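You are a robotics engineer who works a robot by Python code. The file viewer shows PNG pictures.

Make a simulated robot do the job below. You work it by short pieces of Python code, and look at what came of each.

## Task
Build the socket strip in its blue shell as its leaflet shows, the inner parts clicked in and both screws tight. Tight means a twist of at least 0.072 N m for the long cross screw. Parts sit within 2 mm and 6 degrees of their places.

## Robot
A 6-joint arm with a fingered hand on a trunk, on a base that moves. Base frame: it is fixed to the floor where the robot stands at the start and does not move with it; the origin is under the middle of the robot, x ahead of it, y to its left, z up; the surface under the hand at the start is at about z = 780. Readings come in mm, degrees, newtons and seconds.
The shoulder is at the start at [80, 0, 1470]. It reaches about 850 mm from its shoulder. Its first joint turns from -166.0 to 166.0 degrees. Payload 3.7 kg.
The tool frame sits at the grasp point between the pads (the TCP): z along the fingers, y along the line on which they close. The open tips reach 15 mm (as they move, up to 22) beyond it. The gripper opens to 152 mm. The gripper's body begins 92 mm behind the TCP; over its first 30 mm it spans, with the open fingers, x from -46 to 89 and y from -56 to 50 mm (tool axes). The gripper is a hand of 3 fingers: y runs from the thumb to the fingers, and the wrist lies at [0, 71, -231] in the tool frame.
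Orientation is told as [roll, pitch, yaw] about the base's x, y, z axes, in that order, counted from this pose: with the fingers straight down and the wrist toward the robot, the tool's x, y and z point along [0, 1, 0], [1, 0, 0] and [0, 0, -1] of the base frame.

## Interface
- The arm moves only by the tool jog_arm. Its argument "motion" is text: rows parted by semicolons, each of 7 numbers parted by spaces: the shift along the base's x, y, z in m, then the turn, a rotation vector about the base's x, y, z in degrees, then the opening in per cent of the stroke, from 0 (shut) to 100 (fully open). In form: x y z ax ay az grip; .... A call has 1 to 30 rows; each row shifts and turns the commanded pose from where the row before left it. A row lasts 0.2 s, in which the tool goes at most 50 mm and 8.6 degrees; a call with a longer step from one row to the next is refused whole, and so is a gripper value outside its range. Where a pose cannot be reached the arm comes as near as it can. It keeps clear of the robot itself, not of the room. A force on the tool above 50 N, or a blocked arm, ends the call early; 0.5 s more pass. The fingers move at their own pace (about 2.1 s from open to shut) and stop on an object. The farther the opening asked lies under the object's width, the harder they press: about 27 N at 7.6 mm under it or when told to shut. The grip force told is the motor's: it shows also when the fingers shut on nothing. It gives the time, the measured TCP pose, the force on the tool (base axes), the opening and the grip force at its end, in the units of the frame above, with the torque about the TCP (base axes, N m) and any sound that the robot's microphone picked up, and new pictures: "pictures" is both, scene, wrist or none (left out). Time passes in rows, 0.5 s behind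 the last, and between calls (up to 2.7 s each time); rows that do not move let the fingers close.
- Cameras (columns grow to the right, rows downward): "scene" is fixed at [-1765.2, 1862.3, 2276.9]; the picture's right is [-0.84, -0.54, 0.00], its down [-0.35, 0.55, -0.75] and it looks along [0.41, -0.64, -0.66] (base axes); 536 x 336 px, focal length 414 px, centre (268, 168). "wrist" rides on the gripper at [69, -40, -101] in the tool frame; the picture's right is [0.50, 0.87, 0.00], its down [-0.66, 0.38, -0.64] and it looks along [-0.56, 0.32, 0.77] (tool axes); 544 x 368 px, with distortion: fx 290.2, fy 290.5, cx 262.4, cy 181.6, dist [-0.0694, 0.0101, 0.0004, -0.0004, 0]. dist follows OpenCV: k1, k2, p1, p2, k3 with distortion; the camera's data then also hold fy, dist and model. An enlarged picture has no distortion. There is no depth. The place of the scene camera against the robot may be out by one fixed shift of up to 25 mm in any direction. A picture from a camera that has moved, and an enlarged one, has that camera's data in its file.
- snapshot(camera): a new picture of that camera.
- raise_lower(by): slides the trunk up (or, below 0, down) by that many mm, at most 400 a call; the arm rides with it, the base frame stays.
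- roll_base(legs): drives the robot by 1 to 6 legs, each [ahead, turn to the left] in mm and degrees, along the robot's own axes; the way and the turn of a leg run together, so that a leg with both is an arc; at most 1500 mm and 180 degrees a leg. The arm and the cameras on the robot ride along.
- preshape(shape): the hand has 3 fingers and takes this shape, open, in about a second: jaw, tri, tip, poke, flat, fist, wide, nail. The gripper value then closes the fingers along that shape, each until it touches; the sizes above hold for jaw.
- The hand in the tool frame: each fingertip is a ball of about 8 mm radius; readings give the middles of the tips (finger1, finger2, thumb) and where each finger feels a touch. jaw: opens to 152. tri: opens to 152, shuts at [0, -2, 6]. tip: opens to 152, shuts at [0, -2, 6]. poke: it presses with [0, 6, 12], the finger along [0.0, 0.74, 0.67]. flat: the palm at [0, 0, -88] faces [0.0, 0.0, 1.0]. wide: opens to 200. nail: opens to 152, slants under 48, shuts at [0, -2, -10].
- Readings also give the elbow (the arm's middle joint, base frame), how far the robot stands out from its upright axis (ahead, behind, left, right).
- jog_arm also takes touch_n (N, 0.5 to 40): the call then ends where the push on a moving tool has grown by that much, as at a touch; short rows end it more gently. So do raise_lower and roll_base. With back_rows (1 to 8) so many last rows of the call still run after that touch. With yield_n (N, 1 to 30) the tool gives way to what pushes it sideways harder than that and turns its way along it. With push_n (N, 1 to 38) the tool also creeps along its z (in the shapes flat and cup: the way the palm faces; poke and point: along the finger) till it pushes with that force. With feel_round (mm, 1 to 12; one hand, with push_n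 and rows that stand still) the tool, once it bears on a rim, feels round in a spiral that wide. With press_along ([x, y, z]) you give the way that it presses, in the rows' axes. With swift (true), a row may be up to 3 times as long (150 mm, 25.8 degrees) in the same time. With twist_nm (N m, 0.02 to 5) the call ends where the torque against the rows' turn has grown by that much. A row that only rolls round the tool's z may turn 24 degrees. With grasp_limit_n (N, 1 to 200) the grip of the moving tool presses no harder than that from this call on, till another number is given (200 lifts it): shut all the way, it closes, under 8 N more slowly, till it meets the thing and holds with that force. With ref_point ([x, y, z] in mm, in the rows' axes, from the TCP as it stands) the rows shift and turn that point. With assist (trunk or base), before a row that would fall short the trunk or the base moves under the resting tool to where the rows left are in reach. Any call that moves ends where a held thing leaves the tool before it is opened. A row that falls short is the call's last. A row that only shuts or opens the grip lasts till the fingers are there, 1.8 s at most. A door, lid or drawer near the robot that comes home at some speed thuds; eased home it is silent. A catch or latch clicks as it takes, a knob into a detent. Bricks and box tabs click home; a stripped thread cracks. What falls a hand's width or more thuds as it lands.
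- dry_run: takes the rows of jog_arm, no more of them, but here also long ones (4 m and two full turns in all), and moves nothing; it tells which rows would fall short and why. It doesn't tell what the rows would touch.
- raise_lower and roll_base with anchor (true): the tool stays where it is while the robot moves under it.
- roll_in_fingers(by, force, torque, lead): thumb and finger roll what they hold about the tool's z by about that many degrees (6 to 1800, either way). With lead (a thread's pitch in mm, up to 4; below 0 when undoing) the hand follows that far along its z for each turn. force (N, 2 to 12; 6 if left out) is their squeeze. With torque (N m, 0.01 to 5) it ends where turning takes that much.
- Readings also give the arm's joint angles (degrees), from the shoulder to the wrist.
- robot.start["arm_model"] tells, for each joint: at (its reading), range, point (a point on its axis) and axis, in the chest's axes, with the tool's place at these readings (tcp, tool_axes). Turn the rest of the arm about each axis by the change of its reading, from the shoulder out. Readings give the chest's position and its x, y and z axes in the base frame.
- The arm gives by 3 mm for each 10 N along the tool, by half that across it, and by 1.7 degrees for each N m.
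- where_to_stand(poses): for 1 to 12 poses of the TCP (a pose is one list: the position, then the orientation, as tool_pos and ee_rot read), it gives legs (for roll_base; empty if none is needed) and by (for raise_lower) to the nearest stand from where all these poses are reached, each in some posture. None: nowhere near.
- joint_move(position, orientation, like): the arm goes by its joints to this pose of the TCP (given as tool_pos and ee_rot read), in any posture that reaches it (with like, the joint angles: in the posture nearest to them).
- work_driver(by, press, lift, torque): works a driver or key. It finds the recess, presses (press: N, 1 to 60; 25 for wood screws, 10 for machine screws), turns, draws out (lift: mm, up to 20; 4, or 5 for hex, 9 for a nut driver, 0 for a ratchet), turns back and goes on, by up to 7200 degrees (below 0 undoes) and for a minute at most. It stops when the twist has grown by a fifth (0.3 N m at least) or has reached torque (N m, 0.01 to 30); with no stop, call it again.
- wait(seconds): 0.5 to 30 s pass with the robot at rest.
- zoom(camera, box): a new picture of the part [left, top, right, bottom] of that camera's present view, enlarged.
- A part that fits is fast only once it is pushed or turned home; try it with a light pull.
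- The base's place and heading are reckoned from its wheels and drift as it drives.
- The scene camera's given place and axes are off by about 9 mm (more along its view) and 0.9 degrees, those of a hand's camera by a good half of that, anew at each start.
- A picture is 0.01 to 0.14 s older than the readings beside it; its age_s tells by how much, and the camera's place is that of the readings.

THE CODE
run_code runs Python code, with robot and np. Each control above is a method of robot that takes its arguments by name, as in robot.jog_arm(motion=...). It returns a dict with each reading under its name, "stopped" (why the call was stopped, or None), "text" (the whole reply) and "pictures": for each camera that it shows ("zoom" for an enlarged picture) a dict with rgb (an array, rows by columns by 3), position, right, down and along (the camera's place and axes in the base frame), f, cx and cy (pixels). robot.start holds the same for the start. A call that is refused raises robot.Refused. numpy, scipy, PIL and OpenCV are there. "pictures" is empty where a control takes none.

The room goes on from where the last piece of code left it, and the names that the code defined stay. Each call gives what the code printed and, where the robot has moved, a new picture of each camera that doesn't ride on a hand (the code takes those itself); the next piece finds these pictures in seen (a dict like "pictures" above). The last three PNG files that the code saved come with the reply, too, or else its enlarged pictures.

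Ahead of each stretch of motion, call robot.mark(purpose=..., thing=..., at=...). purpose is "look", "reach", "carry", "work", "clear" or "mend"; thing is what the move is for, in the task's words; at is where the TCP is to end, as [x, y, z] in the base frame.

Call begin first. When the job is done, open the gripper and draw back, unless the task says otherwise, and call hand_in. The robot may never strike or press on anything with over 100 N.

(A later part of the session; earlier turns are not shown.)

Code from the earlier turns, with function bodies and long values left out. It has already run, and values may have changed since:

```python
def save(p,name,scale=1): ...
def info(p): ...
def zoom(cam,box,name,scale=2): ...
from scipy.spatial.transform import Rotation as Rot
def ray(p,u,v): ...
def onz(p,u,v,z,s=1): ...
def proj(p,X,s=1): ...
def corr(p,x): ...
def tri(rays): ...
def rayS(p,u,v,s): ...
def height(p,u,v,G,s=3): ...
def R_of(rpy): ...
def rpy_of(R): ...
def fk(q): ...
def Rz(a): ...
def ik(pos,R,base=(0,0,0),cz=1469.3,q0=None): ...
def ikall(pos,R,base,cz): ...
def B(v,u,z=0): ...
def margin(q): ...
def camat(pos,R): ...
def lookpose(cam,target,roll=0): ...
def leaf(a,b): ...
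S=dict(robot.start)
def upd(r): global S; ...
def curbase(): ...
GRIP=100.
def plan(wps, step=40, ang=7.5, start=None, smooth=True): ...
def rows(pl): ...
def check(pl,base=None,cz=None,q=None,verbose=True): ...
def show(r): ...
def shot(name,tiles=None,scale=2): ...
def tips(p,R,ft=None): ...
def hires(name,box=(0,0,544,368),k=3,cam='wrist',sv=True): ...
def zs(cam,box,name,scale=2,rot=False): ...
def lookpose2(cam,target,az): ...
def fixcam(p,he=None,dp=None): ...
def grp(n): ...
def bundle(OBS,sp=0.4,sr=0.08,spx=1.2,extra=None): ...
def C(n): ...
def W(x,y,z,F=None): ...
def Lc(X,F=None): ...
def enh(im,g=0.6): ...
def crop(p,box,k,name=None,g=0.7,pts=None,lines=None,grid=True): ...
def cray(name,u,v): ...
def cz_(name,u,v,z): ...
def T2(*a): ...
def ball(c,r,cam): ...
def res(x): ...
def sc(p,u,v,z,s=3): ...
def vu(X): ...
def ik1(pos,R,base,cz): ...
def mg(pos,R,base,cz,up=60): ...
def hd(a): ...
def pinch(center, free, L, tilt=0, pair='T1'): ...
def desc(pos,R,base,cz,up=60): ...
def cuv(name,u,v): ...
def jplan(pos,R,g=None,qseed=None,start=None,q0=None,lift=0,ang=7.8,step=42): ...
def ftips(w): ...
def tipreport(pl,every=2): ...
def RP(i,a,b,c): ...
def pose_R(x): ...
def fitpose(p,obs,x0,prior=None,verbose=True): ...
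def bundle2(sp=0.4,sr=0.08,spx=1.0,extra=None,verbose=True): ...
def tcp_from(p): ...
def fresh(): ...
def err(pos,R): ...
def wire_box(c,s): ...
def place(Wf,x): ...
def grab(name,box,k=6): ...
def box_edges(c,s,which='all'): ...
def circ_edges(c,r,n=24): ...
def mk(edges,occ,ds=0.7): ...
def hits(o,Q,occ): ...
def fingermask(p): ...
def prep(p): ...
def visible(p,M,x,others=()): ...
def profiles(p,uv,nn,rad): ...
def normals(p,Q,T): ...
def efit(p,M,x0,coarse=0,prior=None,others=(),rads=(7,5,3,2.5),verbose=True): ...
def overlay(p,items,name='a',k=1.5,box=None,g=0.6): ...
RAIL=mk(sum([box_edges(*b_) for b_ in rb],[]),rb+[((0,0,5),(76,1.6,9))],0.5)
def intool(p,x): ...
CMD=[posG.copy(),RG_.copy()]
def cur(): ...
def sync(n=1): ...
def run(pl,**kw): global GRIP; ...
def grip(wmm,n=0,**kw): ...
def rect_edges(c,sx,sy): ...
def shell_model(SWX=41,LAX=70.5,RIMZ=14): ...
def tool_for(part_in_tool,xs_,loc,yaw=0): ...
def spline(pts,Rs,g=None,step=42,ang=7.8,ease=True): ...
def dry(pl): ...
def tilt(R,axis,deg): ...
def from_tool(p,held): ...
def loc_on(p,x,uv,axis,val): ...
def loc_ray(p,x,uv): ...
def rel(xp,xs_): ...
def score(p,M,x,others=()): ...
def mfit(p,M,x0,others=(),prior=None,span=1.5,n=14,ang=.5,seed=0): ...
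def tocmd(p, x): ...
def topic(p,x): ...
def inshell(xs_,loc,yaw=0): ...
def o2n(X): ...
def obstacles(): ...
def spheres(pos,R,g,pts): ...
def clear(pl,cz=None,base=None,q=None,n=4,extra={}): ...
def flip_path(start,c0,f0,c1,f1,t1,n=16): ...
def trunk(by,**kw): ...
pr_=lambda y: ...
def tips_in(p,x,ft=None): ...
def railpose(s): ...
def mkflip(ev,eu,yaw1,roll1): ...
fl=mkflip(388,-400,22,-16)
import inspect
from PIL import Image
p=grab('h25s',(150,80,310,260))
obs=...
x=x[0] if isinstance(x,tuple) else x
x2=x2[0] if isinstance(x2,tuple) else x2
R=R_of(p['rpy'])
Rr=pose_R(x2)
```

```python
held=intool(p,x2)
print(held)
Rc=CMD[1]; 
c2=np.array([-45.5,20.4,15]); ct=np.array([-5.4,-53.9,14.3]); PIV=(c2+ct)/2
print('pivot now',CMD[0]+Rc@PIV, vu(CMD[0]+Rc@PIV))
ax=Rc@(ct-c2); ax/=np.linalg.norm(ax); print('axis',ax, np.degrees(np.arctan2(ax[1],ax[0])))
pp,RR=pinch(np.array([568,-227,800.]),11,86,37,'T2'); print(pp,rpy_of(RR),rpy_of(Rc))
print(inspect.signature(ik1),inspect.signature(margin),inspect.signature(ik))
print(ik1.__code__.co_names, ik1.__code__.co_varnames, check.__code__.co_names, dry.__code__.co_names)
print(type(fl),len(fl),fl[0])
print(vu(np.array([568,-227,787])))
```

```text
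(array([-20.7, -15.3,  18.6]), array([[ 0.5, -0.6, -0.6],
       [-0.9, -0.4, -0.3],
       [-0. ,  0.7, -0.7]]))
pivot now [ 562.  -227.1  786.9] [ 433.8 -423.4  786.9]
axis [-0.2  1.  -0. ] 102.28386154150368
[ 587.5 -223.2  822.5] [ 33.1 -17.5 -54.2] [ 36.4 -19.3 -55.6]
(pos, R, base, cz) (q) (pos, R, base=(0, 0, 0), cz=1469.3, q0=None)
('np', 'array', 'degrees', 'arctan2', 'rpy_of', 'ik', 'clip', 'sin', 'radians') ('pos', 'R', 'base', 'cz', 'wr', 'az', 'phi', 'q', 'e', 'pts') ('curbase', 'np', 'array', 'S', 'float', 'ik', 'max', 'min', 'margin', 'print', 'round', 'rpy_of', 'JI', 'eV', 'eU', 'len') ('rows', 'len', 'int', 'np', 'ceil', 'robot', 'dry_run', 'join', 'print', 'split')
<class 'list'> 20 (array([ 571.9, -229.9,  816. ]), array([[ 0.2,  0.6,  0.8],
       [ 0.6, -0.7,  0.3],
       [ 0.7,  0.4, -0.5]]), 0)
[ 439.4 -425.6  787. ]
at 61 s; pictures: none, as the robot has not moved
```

```python
print(curbase()); 
print({k:S[k] for k in S if k not in ('pictures','text')})
def Rt(free,t): return pinch(np.zeros(3),free,86,t,'T2')[1]
print(rpy_of(Rt(12.3,40)),rpy_of(Rt(12.3,39)))
```

```text
((np.float64(111.34426), np.float64(-61.186339999999994), np.float64(-19.931707893698672)), np.float64(1420.5))
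{'stopped': None, 'time_s': 60.9, 'tool_pos': [577.0, -227.6, 817.9], 'ee_rot': [36.5, -19.3, -55.9], 'force': [-0.5, 0.2, -1.5], 'ft_torque': [-0.01, -0.03, 0.01], 'grip_width': 58.3, 'grip_force': 7.1, 'shape': 'jaw', 'fingertips': [[-9.1, -5.3, 0.5], [-42.8, 24.0, 5.8], [1.1, -49.8, 6.8]], 'joint angles': [18.1, 12.0, 0.0, 68.4, 34.1, -96.2, -2.0], 'elbow': [270.0, -154.1, 1095.0], 'trunk travel left (down, up)': [-781.0, 59.0], 'robot x, y, heading': [110.6, -59.6, -19.9], 'stands out': [519.0, 268.0, 304.0, 304.0], 'chest position': [108.9, -60.3, 1420.5], 'chest axes': [[0.9401, -0.3409, -0.0005], [0.3409, 0.9401, 0.0002], [0.0004, -0.0004, 1.0]], 'arm_model': {'at': [4.28, 7.29, 0.0, 66.17, -3.03, -113.62, -4.39], 'range': [[-164.0, 164.0], [-66.0, 124.0], [0.0, 0.0], [2.0, 147.0], [-164.0, 164.0], [-115.0, 55.0], [-172.0, 172.0]], 'point': [[82.6, 0.1, 98.2], [82.4, 0.1, -0.1], [95.2, -0.9, -101.7], [159.7, -5.7, -334.3], [229.7, -11.0, -391.9], [399.7, -23.7, -442.9], [354.3, -23.7, -496.2]], 'axis': [[-0.0018, -0.0001, -1.0], [-0.0746, -0.9972, 0.0002], [0.0, 0.0, 0.0], [-0.0746, -0.9972, 0.0002], [0.9554, -0.0715, -0.2864], [-0.0593, -0.9969, 0.0509], [-0.6477, -0.0003, -0.7619]], 'slides': [False, False, False, False, False, False, False], 'tcp': [327.5, -23.9, -673.0], 'tool_axes': [[0.001, 1.0, -0.0013], [1.0, -0.001, -0.0065], [-0.0065, -0.0013, -1.0]]}, "joints allow a turn about the tool's z of": [170.0, -170.0], 'mean force': [-1.17, 0.7, 5.03], 'touch': [None, [-45.5, 20.4, 15.0], [-5.4, -53.9, 14.3]], 'heard': 'snap', 'stopped in row 4': 'the held thing left the tool; the commanded pose is now the measured one', 'stopped in row 8': "the force on the tool changed by as much as was asked; the commanded pose now lies on the row's line, as far along as the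 tool got"}
[ 36.  -18.7 -53.8] [ 35.  -18.3 -53.5]
at 61 s; pictures: none, as the robot has not moved
```

```python
base,cz=curbase()
ax0=ax.copy(); ax0[2]=0; ax0/=np.linalg.norm(ax0)
def swingR(dy,dt): return Rz(dy)@Rot.from_rotvec(ax0*np.radians(dt)).as_matrix()@Rc
print(rpy_of(swingR(0,40)),rpy_of(Rt(10.5,0)))
for v,u in [(415,-405),(395,-405),(375,-400)]:
  for dy in (-60,-75,-90,-105):
    out=[]
    for dt in (56,65,72):
        R=swingR(dy,dt); pos=B(v,u,788)-R@PIV
        r=ik1(pos,R,base,cz)
        out.append((dt,np.round(r[0]).tolist(),round(float(r[1]),1)))
    print(v,u,dy,out)
```

```text
[ -0.1  -1.4 -48.7] [  0.    0.  -49.5]
415 -405 -60 [(56, [14.0, 43.0, 0.0, 14.0, 41.0, -83.0, 65.0], 13.8), (65, [14.0, 43.0, 0.0, 14.0, 42.0, -86.0, 67.0], 39.0), (72, [15.0, 43.0, 0.0, 14.0, 43.0, -88.0, 69.0], 58.4)]
415 -405 -75 [(56, [17.0, 42.0, 0.0, 14.0, 47.0, -78.0, 72.0], 1.0), (65, [18.0, 41.0, 0.0, 14.0, 48.0, -81.0, 74.0], 25.6), (72, [19.0, 41.0, 0.0, 14.0, 50.0, -83.0, 75.0], 44.6)]
415 -405 -90 [(56, [20.0, 26.0, 0.0, 44.0, 49.0, -80.0, 91.0], 0.0), (65, [22.0, 40.0, 0.0, 14.0, 55.0, -76.0, 79.0], 9.4), (72, [23.0, 39.0, 0.0, 14.0, 56.0, -78.0, 80.0], 27.8)]
415 -405 -105 [(56, [22.0, 18.0, 0.0, 58.0, 50.0, -75.0, 104.0], 0.0), (65, [25.0, 27.0, 0.0, 38.0, 57.0, -76.0, 95.0], 0.0), (72, [27.0, 37.0, 0.0, 14.0, 63.0, -73.0, 84.0], 8.6)]
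395 -405 -60 [(56, [16.0, 42.0, 0.0, 14.0, 40.0, -85.0, 64.0], 8.3), (65, [16.0, 42.0, 0.0, 14.0, 41.0, -88.0, 66.0], 33.7), (72, [17.0, 42.0, 0.0, 14.0, 41.0, -89.0, 68.0], 53.2)]
395 -405 -75 [(56, [19.0, 34.0, 0.0, 29.0, 45.0, -86.0, 77.0], 0.0), (65, [21.0, 41.0, 0.0, 14.0, 47.0, -83.0, 72.0], 21.0), (72, [21.0, 41.0, 0.0, 14.0, 48.0, -85.0, 74.0], 40.2)]
395 -405 -90 [(56, [22.0, 24.0, 0.0, 48.0, 48.0, -83.0, 91.0], 0.0), (65, [25.0, 39.0, 0.0, 14.0, 53.0, -78.0, 78.0], 5.5), (72, [26.0, 39.0, 0.0, 14.0, 55.0, -80.0, 79.0], 24.1)]
395 -405 -105 [(56, [24.0, 16.0, 0.0, 61.0, 50.0, -77.0, 103.0], 0.0), (65, [28.0, 24.0, 0.0, 42.0, 56.0, -79.0, 96.0], 0.0), (72, [30.0, 36.0, 0.0, 14.0, 62.0, -76.0, 83.0], 5.6)]
375 -400 -60 [(56, [18.0, 42.0, 0.0, 14.0, 39.0, -87.0, 63.0], 1.1), (65, [18.0, 42.0, 0.0, 14.0, 40.0, -89.0, 65.0], 26.7), (72, [19.0, 41.0, 0.0, 14.0, 40.0, -91.0, 67.0], 46.3)]
375 -400 -75 [(56, [21.0, 29.0, 0.0, 40.0, 44.0, -90.0, 79.0], 0.0), (65, [23.0, 40.0, 0.0, 14.0, 46.0, -85.0, 71.0], 14.6), (72, [23.0, 40.0, 0.0, 14.0, 47.0, -87.0, 73.0], 34.0)]
375 -400 -90 [(56, [24.0, 21.0, 0.0, 54.0, 47.0, -87.0, 91.0], 0.0), (65, [27.0, 37.0, 0.0, 17.0, 52.0, -82.0, 78.0], 0.0), (72, [28.0, 38.0, 0.0, 14.0, 54.0, -82.0, 78.0], 18.7)]
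375 -400 -105 [(56, [27.0, 14.0, 0.0, 65.0, 49.0, -80.0, 102.0], 0.0), (65, [30.0, 21.0, 0.0, 47.0, 55.0, -82.0, 96.0], 0.0), (72, [33.0, 36.0, 0.0, 14.0, 60.0, -78.0, 82.0], 1.0)]
at 61 s; pictures: none, as the robot has not moved
```

```python
pw=robot.snapshot(camera='wrist')['pictures']['wrist']
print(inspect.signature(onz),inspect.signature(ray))
pz=robot.zoom(camera='wrist',box=[0,0,544,368])['pictures']['zoom']
print(pz['rgb'].shape,pz['f'],pz['cx'],pz['cy'])
import cv2
K=np.array([[290.2,0,262.4],[0,290.5,181.6],[0,0,1]]);D=np.array([-0.0694,0.0101,0.0004,-0.0004,0])
def wz(pw,uv,z):
    n=cv2.undistortPoints(np.array([[uv]],float),K,D)[0,0]
    d=np.array(pw['right'])*n[0]+np.array(pw['down'])*n[1]+np.array(pw['along'])
    o=np.array(pw['position']); return o+d*(z-o[2])/d[2]
for uv in [(0,225),(100,145),(200,65),(300,15),(420,-5),(560,30),(660,110),(715,165),(210,715),(300,650),(400,590),(480,552),(590,565),(770,250)]:
    print(uv,vu(wz(pw,(uv[0]/2,uv[1]/2),784.5)).round())
P0=CMD[0]+Rc@PIV; P1=B(405,-410,792)
pl=[]
N=20
for i in range(1,N+1):
    s=i/N
    e=lambda t:(lambda c:c*c*(3-2*c))(np.clip(t,0,1))
    lin=lambda t:np.clip(t,0,1)
    sy=0.5*e((s-0.08)/0.92)+0.5*lin((s-0.08)/0.92); st=0.5*e((s-0.05)/0.95)+0.5*lin((s-0.05)/0.95)
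    P=P0+(P1-P0)*sy; P[2]=P0[2]+(792-P0[2])*e(s/0.25)
    R=swingR(-100*sy,65*st)
    pl.append((P-R@PIV,R,0))
check(pl); print(clear(pl)); dry(pl)
```

```text
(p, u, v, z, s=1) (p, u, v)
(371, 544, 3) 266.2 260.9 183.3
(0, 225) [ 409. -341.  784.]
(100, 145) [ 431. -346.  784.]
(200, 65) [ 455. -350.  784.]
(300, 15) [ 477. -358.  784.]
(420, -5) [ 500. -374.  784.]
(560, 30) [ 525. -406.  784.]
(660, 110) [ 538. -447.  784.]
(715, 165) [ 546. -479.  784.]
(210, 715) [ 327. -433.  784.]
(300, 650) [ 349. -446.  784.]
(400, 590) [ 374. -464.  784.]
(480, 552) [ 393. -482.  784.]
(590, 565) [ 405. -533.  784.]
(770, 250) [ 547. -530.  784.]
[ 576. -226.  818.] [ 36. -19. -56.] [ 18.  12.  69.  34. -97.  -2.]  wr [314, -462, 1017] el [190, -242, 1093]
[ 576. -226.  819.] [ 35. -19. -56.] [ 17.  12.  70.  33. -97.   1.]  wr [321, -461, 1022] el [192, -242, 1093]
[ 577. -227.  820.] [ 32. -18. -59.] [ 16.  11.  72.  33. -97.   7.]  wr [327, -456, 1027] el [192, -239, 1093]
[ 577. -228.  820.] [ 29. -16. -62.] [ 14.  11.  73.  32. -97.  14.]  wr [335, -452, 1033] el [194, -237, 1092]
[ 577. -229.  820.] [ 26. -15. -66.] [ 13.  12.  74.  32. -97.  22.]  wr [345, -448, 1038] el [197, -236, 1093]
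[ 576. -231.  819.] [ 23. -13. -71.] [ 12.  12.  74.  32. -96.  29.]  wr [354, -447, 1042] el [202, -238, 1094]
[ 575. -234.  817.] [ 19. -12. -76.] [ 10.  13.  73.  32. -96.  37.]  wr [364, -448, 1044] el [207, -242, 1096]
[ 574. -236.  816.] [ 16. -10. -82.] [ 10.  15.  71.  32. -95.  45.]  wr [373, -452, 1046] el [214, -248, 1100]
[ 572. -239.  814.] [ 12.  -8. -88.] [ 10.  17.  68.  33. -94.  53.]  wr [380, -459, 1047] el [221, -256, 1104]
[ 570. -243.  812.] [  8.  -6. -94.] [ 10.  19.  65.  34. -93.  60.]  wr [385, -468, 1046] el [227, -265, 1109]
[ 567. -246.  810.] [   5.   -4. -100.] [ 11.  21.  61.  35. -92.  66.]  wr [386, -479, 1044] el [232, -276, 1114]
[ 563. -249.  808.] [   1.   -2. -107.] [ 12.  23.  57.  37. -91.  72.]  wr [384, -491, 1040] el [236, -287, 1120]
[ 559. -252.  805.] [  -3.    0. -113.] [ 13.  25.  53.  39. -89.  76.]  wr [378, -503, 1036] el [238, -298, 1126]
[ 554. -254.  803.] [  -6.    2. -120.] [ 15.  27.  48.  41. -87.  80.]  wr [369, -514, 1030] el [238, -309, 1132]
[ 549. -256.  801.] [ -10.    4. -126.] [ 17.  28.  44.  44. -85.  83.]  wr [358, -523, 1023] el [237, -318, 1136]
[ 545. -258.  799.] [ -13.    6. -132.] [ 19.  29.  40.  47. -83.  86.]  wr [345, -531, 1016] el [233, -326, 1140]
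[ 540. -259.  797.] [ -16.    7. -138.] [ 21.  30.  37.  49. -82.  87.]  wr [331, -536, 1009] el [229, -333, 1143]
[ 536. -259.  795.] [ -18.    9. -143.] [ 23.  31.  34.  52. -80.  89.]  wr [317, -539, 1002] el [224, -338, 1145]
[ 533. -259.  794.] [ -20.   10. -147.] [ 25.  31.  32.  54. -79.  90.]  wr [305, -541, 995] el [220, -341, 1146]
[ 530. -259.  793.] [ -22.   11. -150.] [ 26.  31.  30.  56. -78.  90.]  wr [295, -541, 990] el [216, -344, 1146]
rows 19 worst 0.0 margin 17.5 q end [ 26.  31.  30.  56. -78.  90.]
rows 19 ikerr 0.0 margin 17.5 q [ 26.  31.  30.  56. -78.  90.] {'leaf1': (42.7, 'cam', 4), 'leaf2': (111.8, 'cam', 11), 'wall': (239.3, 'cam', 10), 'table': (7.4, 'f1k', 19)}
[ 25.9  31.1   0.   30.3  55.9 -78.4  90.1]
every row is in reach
at 61 s; pictures: scene, 493_zoom.png
```

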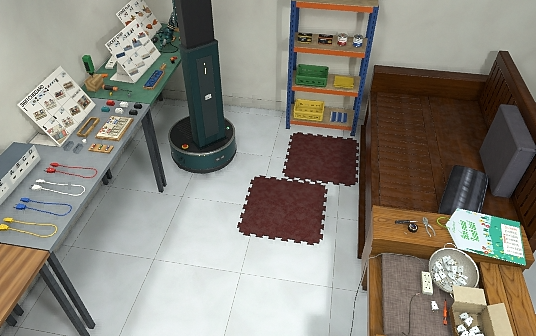

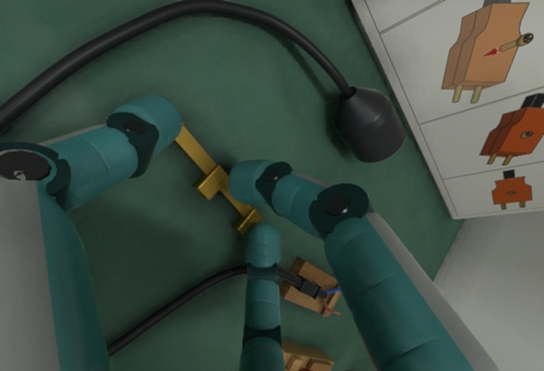

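```python
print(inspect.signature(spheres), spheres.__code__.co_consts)
def mkswing(v,u,dy,dt,N=20,z=792):
    P0=CMD[0]+Rc@PIV; P1=B(v,u,z); pl=[]
    e=lambda t:(lambda c:c*c*(3-2*c))(np.clip(t,0,1)); lin=lambda t:np.clip(t,0,1)
    for i in range(1,N+1):
        s=i/N
        sy=0.5*e((s-0.08)/0.92)+0.5*lin((s-0.08)/0.92); st=0.5*e((s-0.05)/0.95)+0.5*lin((s-0.05)/0.95)
        P=P0+(P1-P0)*sy; P[2]=P0[2]+(z-P0[2])*e(s/0.25)
        R=swingR(dy*sy,dt*st); pl.append((P-R@PIV,R,0))
    return pl
pl=mkswing(425,-398,-100,65)
try:
    for s_ in spheres(pl[-1][0],pl[-1][1],0): print(s_[0] if isinstance(s_[0],str) else '', [vu(a).round() if isinstance(a,np.ndarray) else a for a in s_])
except Exception as ex: print(ex)
clear(pl); dry(pl)
```

```text
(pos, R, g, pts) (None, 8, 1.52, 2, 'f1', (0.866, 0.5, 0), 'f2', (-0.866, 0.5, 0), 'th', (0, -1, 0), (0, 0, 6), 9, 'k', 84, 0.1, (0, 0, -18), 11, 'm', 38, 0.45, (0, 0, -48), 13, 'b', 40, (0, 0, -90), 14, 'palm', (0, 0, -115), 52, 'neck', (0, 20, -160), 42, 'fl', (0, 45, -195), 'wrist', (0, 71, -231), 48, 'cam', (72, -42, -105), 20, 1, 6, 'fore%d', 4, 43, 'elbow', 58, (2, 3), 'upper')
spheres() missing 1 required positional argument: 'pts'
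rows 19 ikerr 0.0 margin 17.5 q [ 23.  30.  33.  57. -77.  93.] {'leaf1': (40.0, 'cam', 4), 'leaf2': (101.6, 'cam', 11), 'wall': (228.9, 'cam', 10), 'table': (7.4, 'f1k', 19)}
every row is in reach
at 61 s; pictures: scene
```

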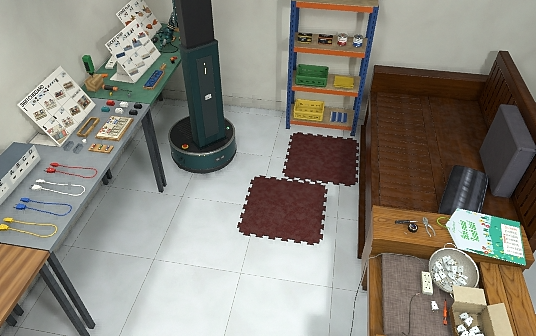

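```python
robot.mark(purpose='mend',thing='second contact rail',at=[float(a) for a in pl[-1][0].round()])
r=run(pl)
p=grab('h26s',(150,80,310,260))
xr=from_tool(p,held); print(xr)
overlay(p,[(RAIL,xr)],'a',1.0)
```

```text
{'stopped': None, 'time_s': 65.0, 'tool_pos': [544.5, -241.1, 793.6], 'ee_rot': [-22.1, 10.7, -150.4], 'force': [0.4, 0.6, 0.5], 'ft_torque': [0.0, 0.03, -0.01], 'grip_width': 58.3, 'grip_force': 7.0, 'joint angles': [22.6, 30.8, 0.0, 30.6, 57.0, -76.0, 91.7]}
   fingertips: [[-9.1, -5.3, 0.5], [-42.8, 24.0, 5.8], [1.1, -49.8, 6.8]]
   touch: [-, [-45.9, 20.9, 15.4], [-5.5, -53.9, 13.8]]
   joints allow a turn about the tool's z of: [60.0, 0.0]
  reading-cmd vuz [ 0.7 -0.7  0.8]
h26s (1097, 976, 3) 8 tiles axes spread 0.0
[ 544.9 -211.2  787.2    1.   -19.9    0.6]
at 65 s; pictures: scene, a.png
```

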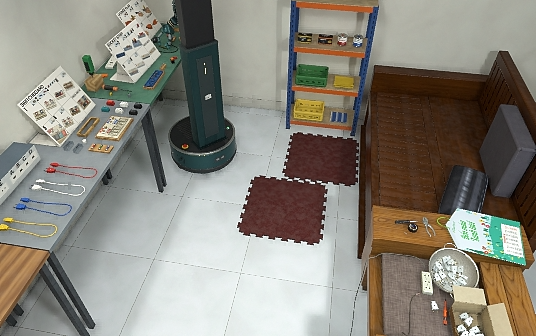

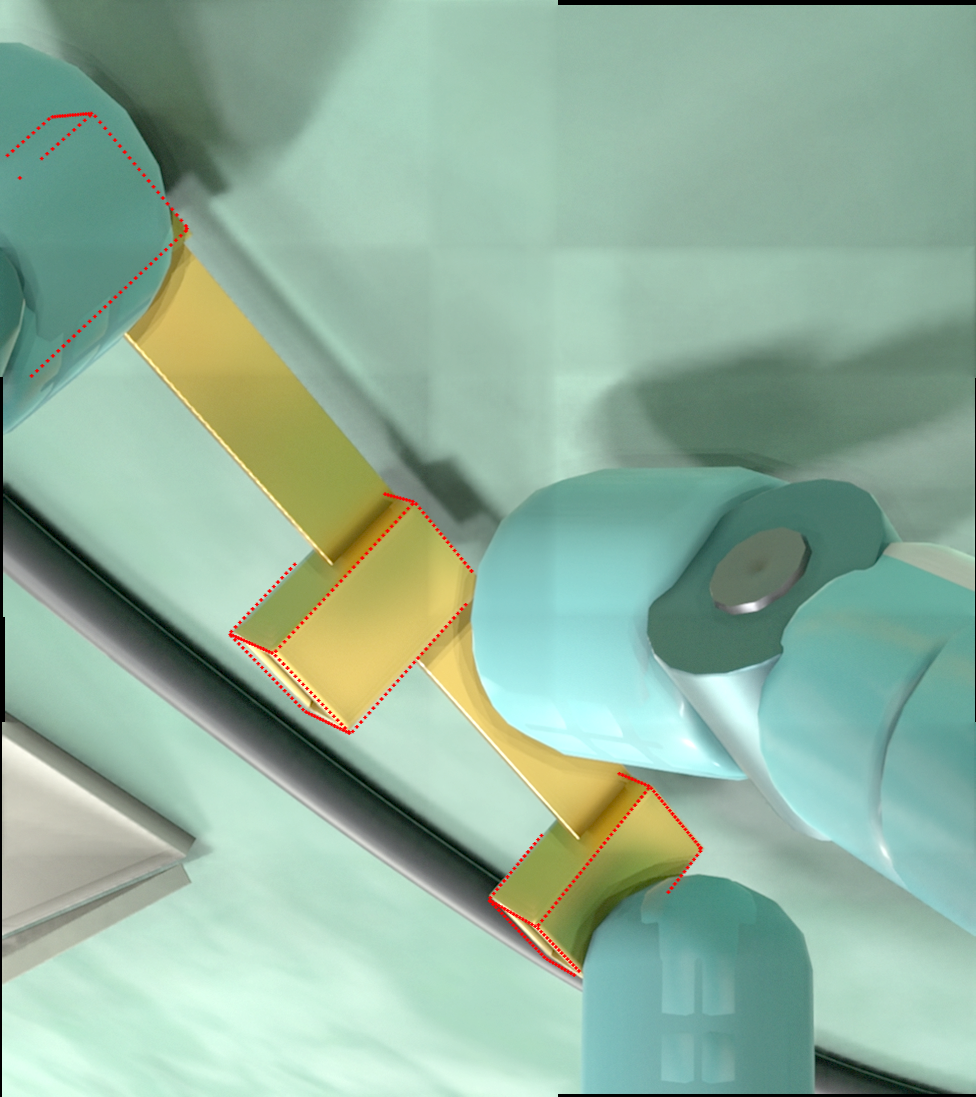

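```python
pos,R=CMD[0].copy(),CMD[1].copy()
pl=[(pos+np.array([0,0,-d]),R,0) for d in (2,3.5,4.5,5.5,6.5,7.5)]
robot.mark(purpose='mend',thing='second contact rail',at=[float(a) for a in pl[3][0].round()])
r=run(pl,touch_n=2)
print(CMD[0]-pos)
p=grab('h27s',(150,80,310,260))
xr=from_tool(p,held); print(xr)
overlay(p,[(RAIL,xr)],'a',1.0)
```

```text
{'stopped': "stopped in row 4: the force on the tool changed by as much as was asked; the commanded pose now lies on the row's line, as far along as the tool got", 'time_s': 66.2, 'tool_pos': [544.0, -240.8, 791.7], 'ee_rot': [-22.1, 10.8, -150.3], 'force': [0.2, -0.2, 0.3], 'ft_torque': [0.0, -0.01, -0.02], 'grip_width': 58.3, 'grip_force': 6.8, 'joint angles': [22.6, 31.6, 0.0, 28.6, 57.3, -75.3, 90.5]}
   fingertips: [[-9.1, -5.3, 0.5], [-42.8, 24.0, 5.8], [1.1, -49.8, 6.8]]
   touch: [-, [-46.2, 20.1, 15.3], [-4.5, -54.5, 13.7]]
   joints allow a turn about the tool's z of: [60.0, 0.0]
   stopped in row 4: the force on the tool changed by as much as was asked; the commanded pose now lies on the row's line, as far along as the tool got
  reading-cmd vuz [ 0.3 -0.2  6.4]
[-0.1 -0.7 -1.5]
h27s (1097, 976, 3) 8 tiles axes spread 0.0
[ 544.6 -211.   784.5    1.1  -19.8    0.6]
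at 66 s; pictures: scene, a.png
```

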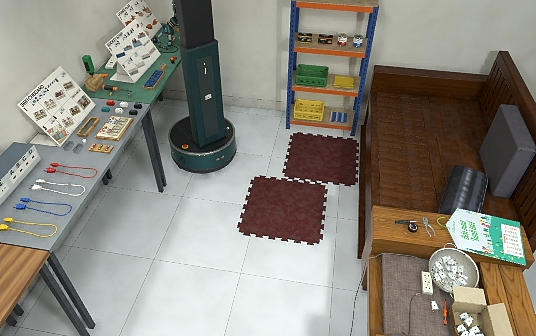

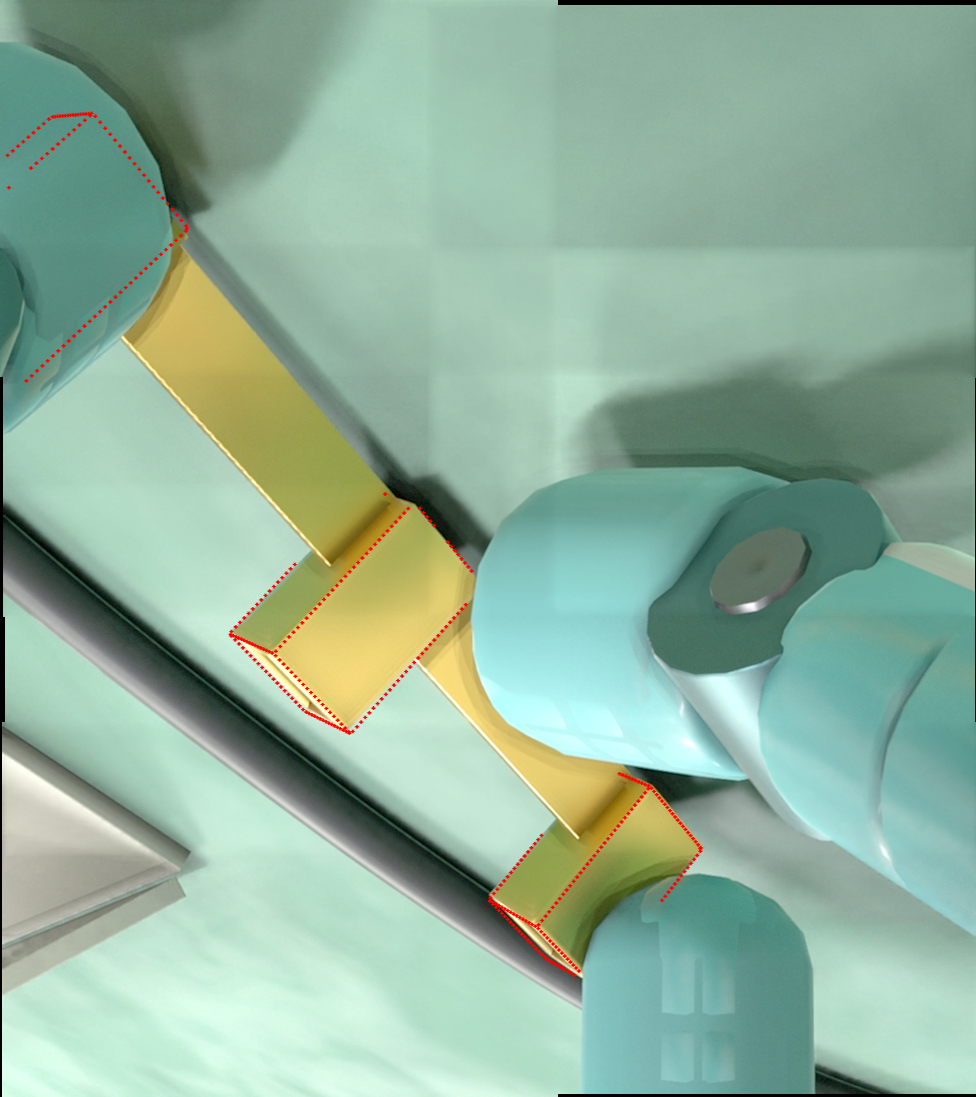

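```python
pos,R=CMD[0].copy(),CMD[1].copy()
fd=hd(-89) if len(np.atleast_1d(hd(-89)))==3 else None
print(fd)
pl=[(pos+fd*0.3+np.array([0,0,-0.5]),R,30)]
for i,w in enumerate((56,60,64,68,72,76)):
    pl.append((pos+fd*(0.8+1.2*i)+np.array([0,0,-0.5+0.35*max(0,i-1)]),R,w/1.52))
robot.mark(purpose='mend',thing='second contact rail',at=[float(a) for a in pl[-1][0].round()])
r=run(pl)
p=grab('h28s',(130,60,310,260))
crop(p,(0,0,p['rgb'].shape[1],p['rgb'].shape[0]),0.9,'a')
```

```text
[ 0. -1.  0.]
{'stopped': None, 'time_s': 68.0, 'tool_pos': [547.8, -245.6, 799.4], 'ee_rot': [-21.6, 10.7, -150.2], 'force': [-3.5, 12.4, 31.9], 'ft_torque': [-0.67, 0.03, -0.09], 'grip_width': 77.2, 'grip_force': 0.0, 'joint angles': [22.7, 33.1, 0.0, 27.3, 57.2, -75.4, 90.4]}
   fingertips: [[26.5, 15.9, -1.2], [-43.8, 25.1, 6.9], [-0.2, -49.4, 7.3]]
   touch: [[31.0, 16.2, 5.7], [-46.9, 21.6, 15.8], [-5.4, -52.4, 14.9]]
   joints allow a turn about the tool's z of: [60.0, 0.0]
  reading-cmd vuz [4.9 0.8 7.2]
h28s (1227, 1106, 3) 12 tiles axes spread 0.0
at 68 s; pictures: scene, a.png
```

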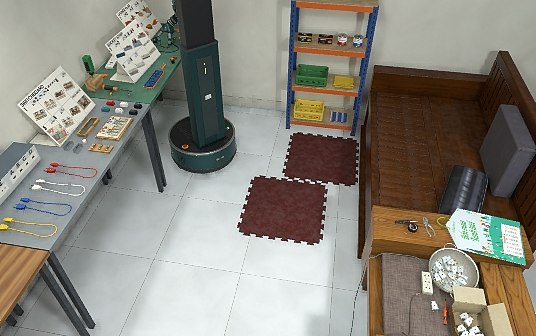

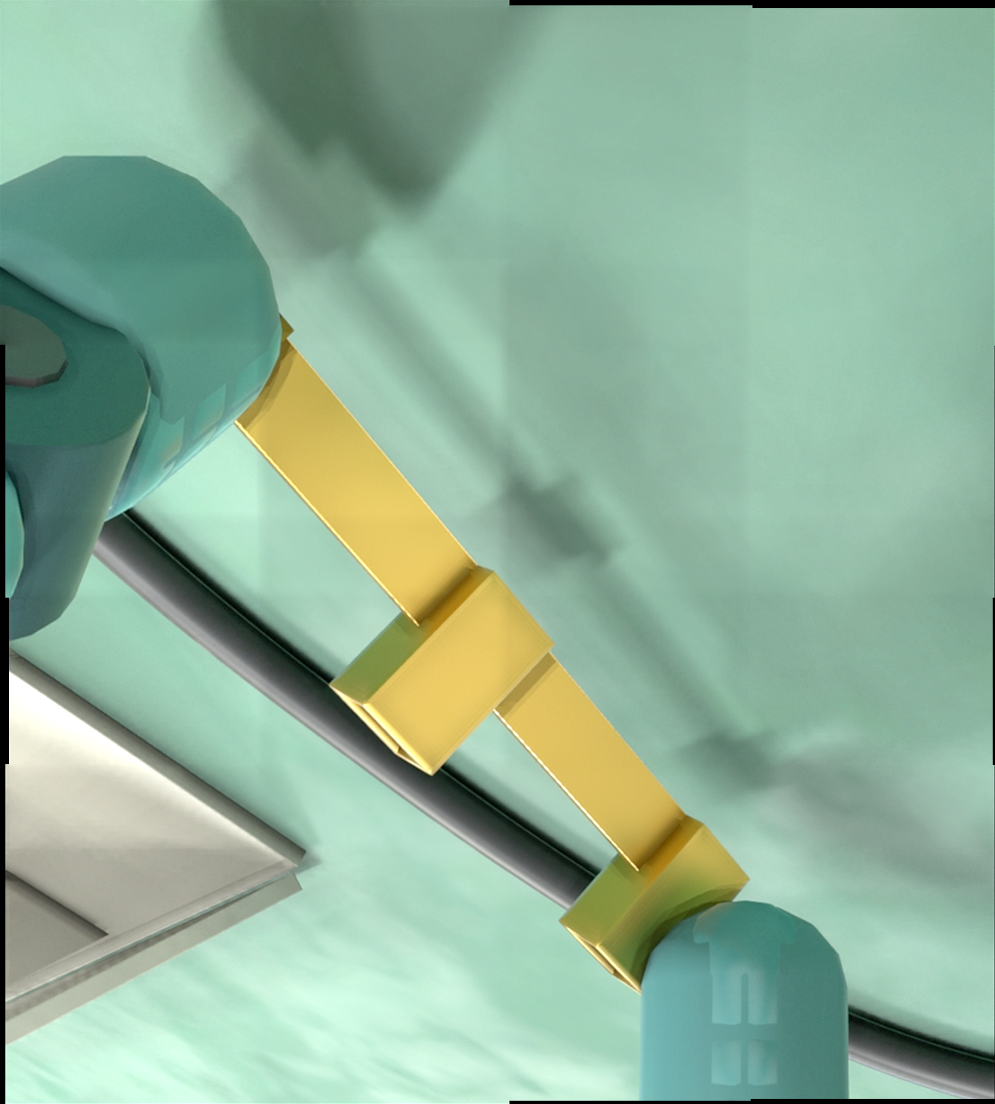

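```python
xr=from_tool(p,held); x3=mfit(p,RAIL,xr); 
print(x3)
x3=x3[0] if isinstance(x3,tuple) else x3
overlay(p,[(RAIL,x3)],'a',0.9)
R=R_of(p['rpy']);Rr=pose_R(x3)
for nm,t in [('f2',[-43.8,25.1,6.9]),('th',[-.2,-49.4,7.3]),('c2',[-46.9,21.6,15.8]),('ct',[-5.4,-52.4,14.9]),('f1',[26.5,15.9,-1.2]),('c1',[31,16.2,5.7])]:
    w=p['tp']+R@np.array(t); print(nm,w.round(1),(Rr.T@(w-x3[:3])).round(1))
```

```text
scores [2.97, 2.95, 2.95, 2.94, 2.93, 2.92]
fit [547.42, -215.01, 793.2, 0.79, -23.57, -0.09] n 359 / 509 rms 0.75 sd [0.17, 0.25, 0.16, 0.17, 0.32, 0.12]
[ 547.4 -215.   793.2    0.8  -23.6   -0.1]
f2 [ 501.8 -221.4  804.9] [-45.7 -10.    8.4]
th [ 588.1 -218.6  802.7] [40.6 -7.6  7. ]
c2 [ 502.9 -213.7  798.5] [-44.5  -0.4   5.7]
ct [ 587.7 -210.1  798.2] [40.3  2.   6.3]
f1 [ 546.6 -274.6  788.7] [ -1.6 -52.8 -27.9]
c1 [ 548.5 -275.4  780.7] [  0.2 -50.4 -35.6]
at 68 s; pictures: a.png
```

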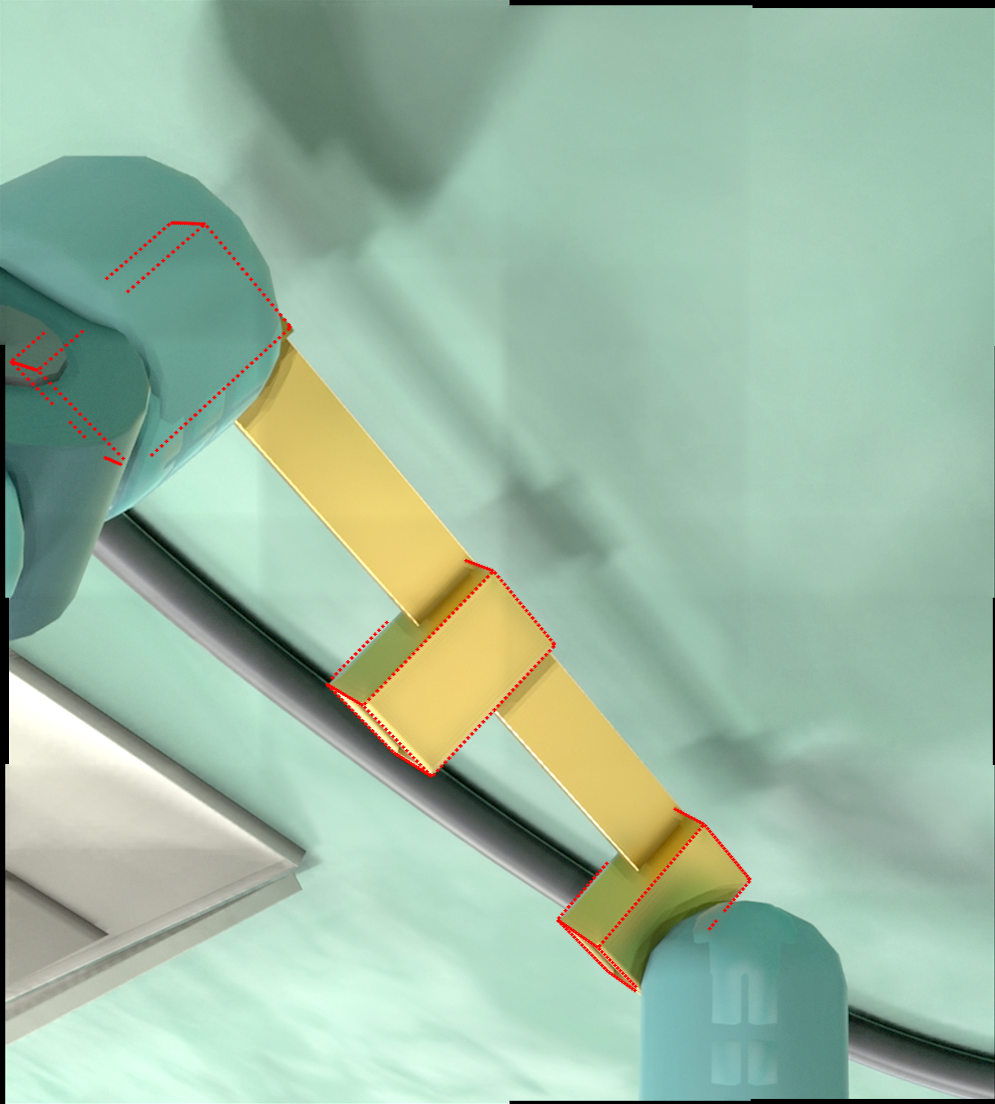

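```python
held=intool(p,x3)
print(S['joint angles'])
PIV=np.array([-26.0,-15.6,15.2])
def RT(F,t): return pinch(np.zeros(3),F,86,t,'T2')[1]
print(rpy_of(RT(-89,-25)),rpy_of(CMD[1]))
for F in (-158,-143,-128):
  for u in (-380,-430,-480):
    q=np.array(S['joint angles'],float); out=[]
    # walk there
    for s in np.linspace(0,1,12):
        R=RT(-89+(F+89)*s,-25-11*s); pos=B(425+(283-425)*s,-405+(u+405)*s,810)-R@PIV
        q,e,_=ik(pos,R,base,cz,q)
    for t in (-36,-15,5,30):
        R=RT(F,t); pos=B(283,u,788)-R@PIV
        q,e,_=ik(pos,R,base,cz,q); out.append((t,np.delete(q,2).round().astype(int).tolist(),round(float(e),1)))
    print(F,u,out)
```

```text
[22.7, 33.1, 0.0, 27.3, 57.2, -75.4, 90.4]
[ -22.    12.2 -151.4] [ -22.1   10.8 -150.3]
-158 -380 [(-36, [65, -15, 82, 72, -63, 111], 0.0), (-15, [42, -20, 100, 39, -44, 141], 0.0), (5, [22, -17, 105, 3, -50, 172], 13.1), (30, [10, -7, 100, -13, -69, 172], 57.6)]
-158 -430 [(-36, [62, -7, 76, 72, -59, 113], 0.0), (-15, [43, -12, 94, 39, -47, 142], 0.0), (5, [24, -10, 99, 1, -51, 172], 3.0), (30, [12, -1, 92, -16, -68, 172], 43.8)]
-158 -480 [(-36, [59, 1, 67, 73, -57, 113], 0.0), (-15, [44, -4, 87, 39, -48, 141], 0.0), (5, [27, -2, 91, 3, -51, 169], 0.0), (30, [15, 6, 84, -17, -65, 172], 32.9)]
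-143 -380 [(-36, [64, -6, 75, 68, -74, 107], 0.0), (-15, [46, -15, 96, 47, -59, 125], 0.0), (5, [22, -16, 104, 11, -52, 156], 0.0), (30, [2, -9, 100, -18, -65, 172], 24.0)]
-143 -430 [(-36, [61, 2, 66, 69, -72, 108], 0.0), (-15, [46, -7, 89, 46, -60, 125], 0.0), (5, [27, -9, 98, 14, -54, 150], 0.0), (30, [6, -3, 92, -21, -62, 172], 8.4)]
-143 -480 [(-36, [59, 12, 53, 71, -69, 105], 0.0), (-15, [47, 2, 80, 47, -59, 125], 0.0), (5, [31, -1, 90, 16, -54, 145], 0.0), (30, [10, 4, 83, -21, -59, 170], 0.0)]
-128 -380 [(-36, [60, 3, 65, 65, -84, 102], 0.0), (-15, [47, -9, 91, 49, -71, 114], 0.0), (5, [27, -14, 103, 23, -58, 133], 0.0), (30, [-3, -12, 100, -20, -59, 168], 0.0)]
-128 -430 [(-36, [58, 12, 52, 66, -81, 100], 0.0), (-15, [47, 0, 83, 49, -71, 114], 0.0), (5, [31, -6, 96, 25, -60, 129], 0.0), (30, [6, -6, 95, -15, -57, 158], 0.0)]
-128 -480 [(-36, [57, 28, 25, 69, -75, 90], 0.0), (-15, [47, 9, 72, 50, -70, 112], 0.0), (5, [33, 2, 87, 27, -61, 126], 0.0), (30, [12, 0, 88, -11, -55, 150], 0.0)]
at 68 s; pictures: none, as the robot has not moved
```

```python
pos,R=CMD[0].copy(),CMD[1].copy()
print(pos,GRIP)
g=GRIP
pl=[(pos+np.array([0,0,d]),R,g) for d in (4,10,18,26,32)]
robot.mark(purpose='mend',thing='second contact rail',at=[float(a) for a in pl[-1][0].round()])
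r=run(pl)
p=grab('h29s',(130,60,310,260))
xr=from_tool(p,held); print(xr)
overlay(p,[(RAIL,xr)],'a',0.7)
```

```text
[ 543.6 -248.2  792.2] 50.0
{'stopped': None, 'time_s': 69.6, 'tool_pos': [543.1, -245.6, 820.1], 'ee_rot': [-22.0, 10.6, -150.4], 'force': [-0.2, 0.3, -0.1], 'ft_torque': [0.03, -0.02, 0.04], 'grip_width': 75.7, 'grip_force': 1.3, 'joint angles': [23.1, 26.2, 0.0, 46.0, 55.1, -82.4, 100.4]}
   fingertips: [[29.6, 17.5, 4.7], [-43.6, 24.8, 6.1], [-0.2, -49.4, 6.1]]
   touch: [-, [-46.3, 22.0, 15.6], [-5.3, -53.6, 14.3]]
   joints allow a turn about the tool's z of: [60.0, -20.0]
  reading-cmd vuz [ 0.5  2.6 -4.1]
h29s (1227, 1106, 3) 12 tiles axes spread 0.0
[ 544.2 -215.1  813.     0.7  -23.1    0.2]
at 70 s; pictures: scene, a.png
```

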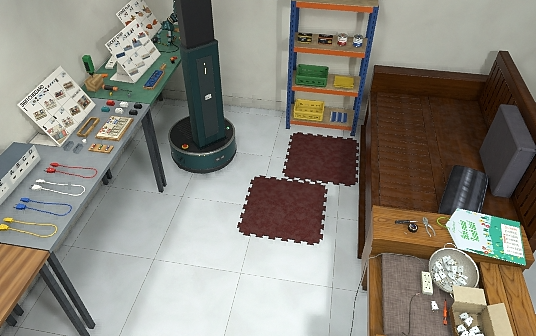

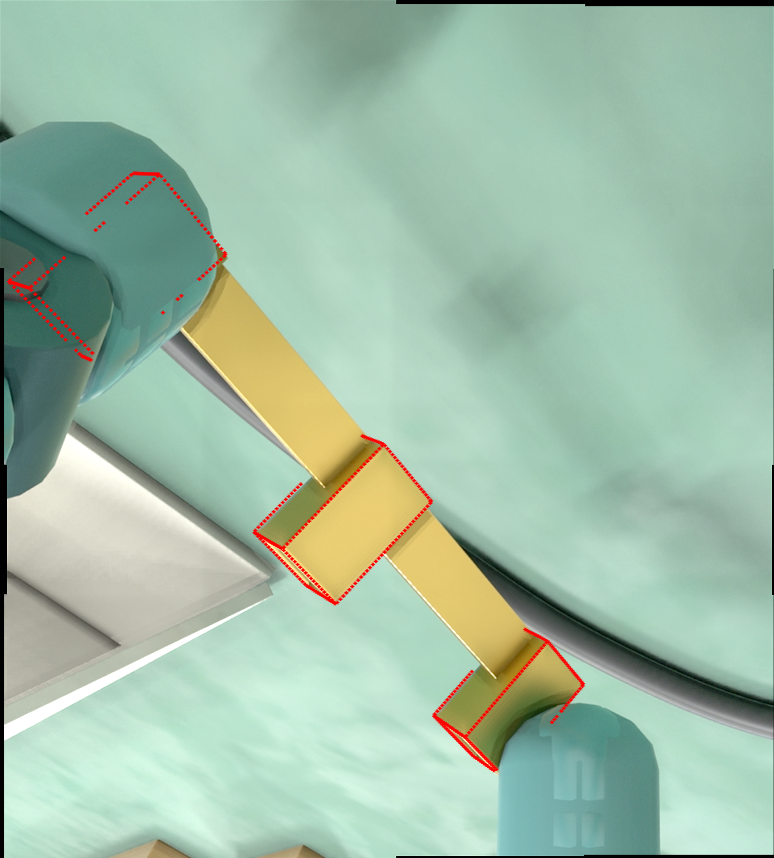

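```python
P0=CMD[0]+CMD[1]@PIV; print(vu(P0))
Rrail=held[1]
def Rfor(head,lean):  # tool R so that rail has this heading and lean
    return pose_R([0,0,0,head,-lean,0])@Rrail.T
R1=Rfor(-40,11); print(rpy_of(R1),rpy_of(RT(-130,-37)))
from scipy.spatial.transform import Slerp as SL
sl=SL([0,1],Rot.from_matrix([CMD[1],R1]))
P1=B(274,-445,836)
pl=[];N=13
for i in range(1,N+1):
    s=i/N; e=s*s*(3-2*s)
    P=P0+(P1-P0)*e; P[2]=P0[2]+(P1[2]-P0[2])*min(1,s*2.5)+10*np.sin(np.pi*s)
    R=sl(e).as_matrix(); pl.append((P-R@PIV,R,GRIP))
for a,R,g in pl[::2]: print(vu(a+R@np.array([29.6,17.5,4.7])).round())
clear(pl); dry(pl)
```

```text
[ 420.9 -404.3  822.9]
[-32.9  16.5 166.3] [-33.1  17.5 164.8]
[ 395. -464.  810.]
[ 373. -466.  818.]
[ 337. -469.  823.]
[ 297. -471.  821.]
[ 260. -472.  817.]
[ 233. -472.  811.]
[ 222. -472.  806.]
rows 12 ikerr 0.0 margin 27.1 q [ 59.  11.  65.  64. -86. 112.] {'leaf1': (103.7, 'f2', 0), 'leaf2': (129.8, 'th', 0), 'wall': (299.5, 'thk', 0), 'table': (18.4, 'f1k', 12)}
every row is in reach
at 70 s; pictures: scene
```

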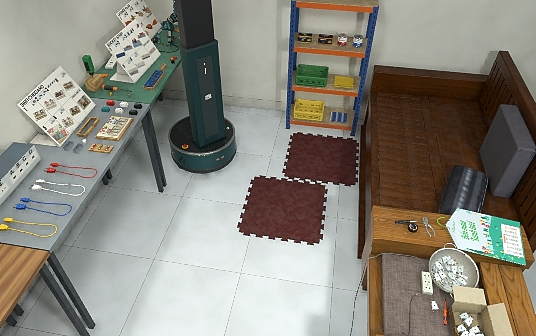

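```python
robot.mark(purpose='mend',thing='second contact rail',at=[float(a) for a in pl[-1][0].round()])
r=run(pl)
pw=robot.snapshot(camera='wrist')['pictures']['wrist']
Image.fromarray(pw['rgb']).resize((1088,736),Image.LANCZOS).save('w.png')
p=grab('h30s',(130,60,310,260))
xr=from_tool(p,held); print(xr,vu(xr[:3]))
overlay(p,[(RAIL,xr)],'a',0.7)
```

```text
{'stopped': None, 'time_s': 72.3, 'tool_pos': [403.7, -330.9, 821.4], 'ee_rot': [-32.9, 16.2, 167.2], 'force': [0.0, 1.1, 0.4], 'ft_torque': [0.02, -0.02, -0.05], 'grip_width': 76.4, 'grip_force': 1.7, 'joint angles': [57.7, 11.8, 0.0, 62.3, 64.3, -85.1, 110.0]}
   fingertips: [[33.0, 19.2, 6.0], [-43.6, 24.8, 6.1], [-0.7, -49.8, 6.3]]
   touch: [-, [-45.1, 20.8, 14.8], [-5.4, -53.5, 15.4]]
   joints allow a turn about the tool's z of: [50.0, -50.0]
  reading-cmd vuz [ 3.4  1.4 -8.8]
h30s (1227, 1106, 3) 12 tiles axes spread 0.0
[ 426.1 -307.8  821.8  -39.3  -11.2    0.2] [ 277.5 -446.5  821.8]
at 72 s; pictures: scene, w.png, a.png
```

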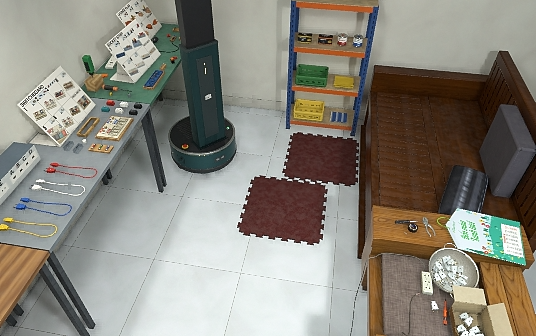

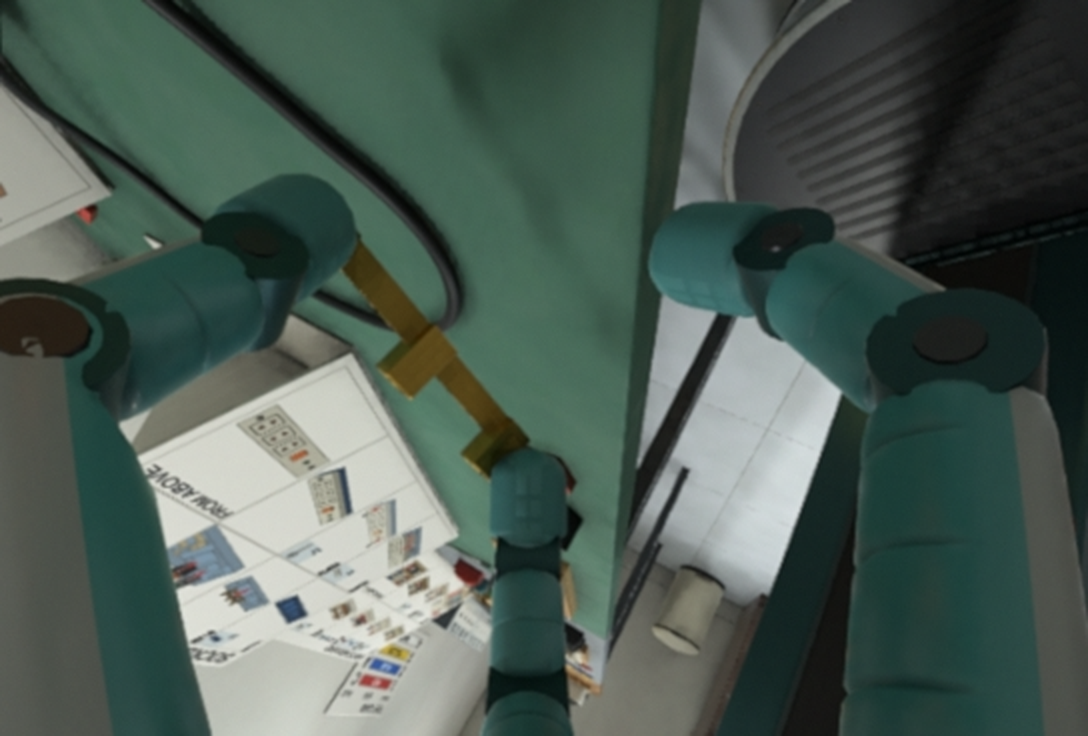

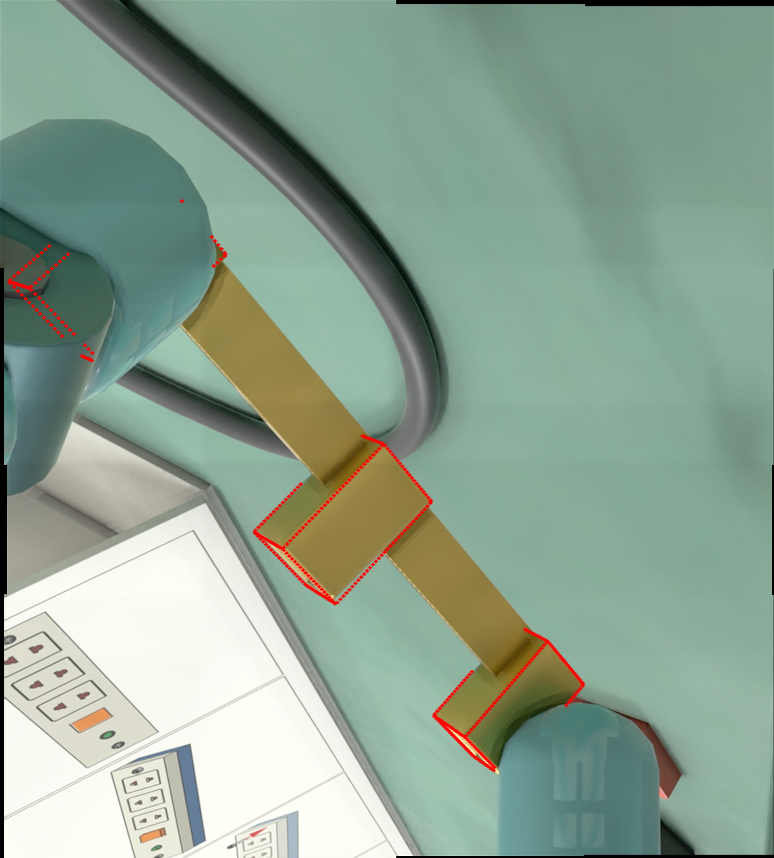

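```python
pe=grab('h30e',(290,0,380,330),k=3)
crop(pe,(0,0,pe['rgb'].shape[1],pe['rgb'].shape[0]),1.0,'a',g=0.6)
print(pe['tp'],CMD[0])
R=R_of(pe['rpy'])
print('idle',vu(pe['tp']+R@np.array([33,19.2,6])))
```

```text
h30e (1032, 579, 3) 3 tiles axes spread 0.0
[ 405.  -331.3  821.9] [ 401.1 -333.5  830.2]
idle [ 225.  -473.2  794.5]
at 72 s; pictures: a.png
```

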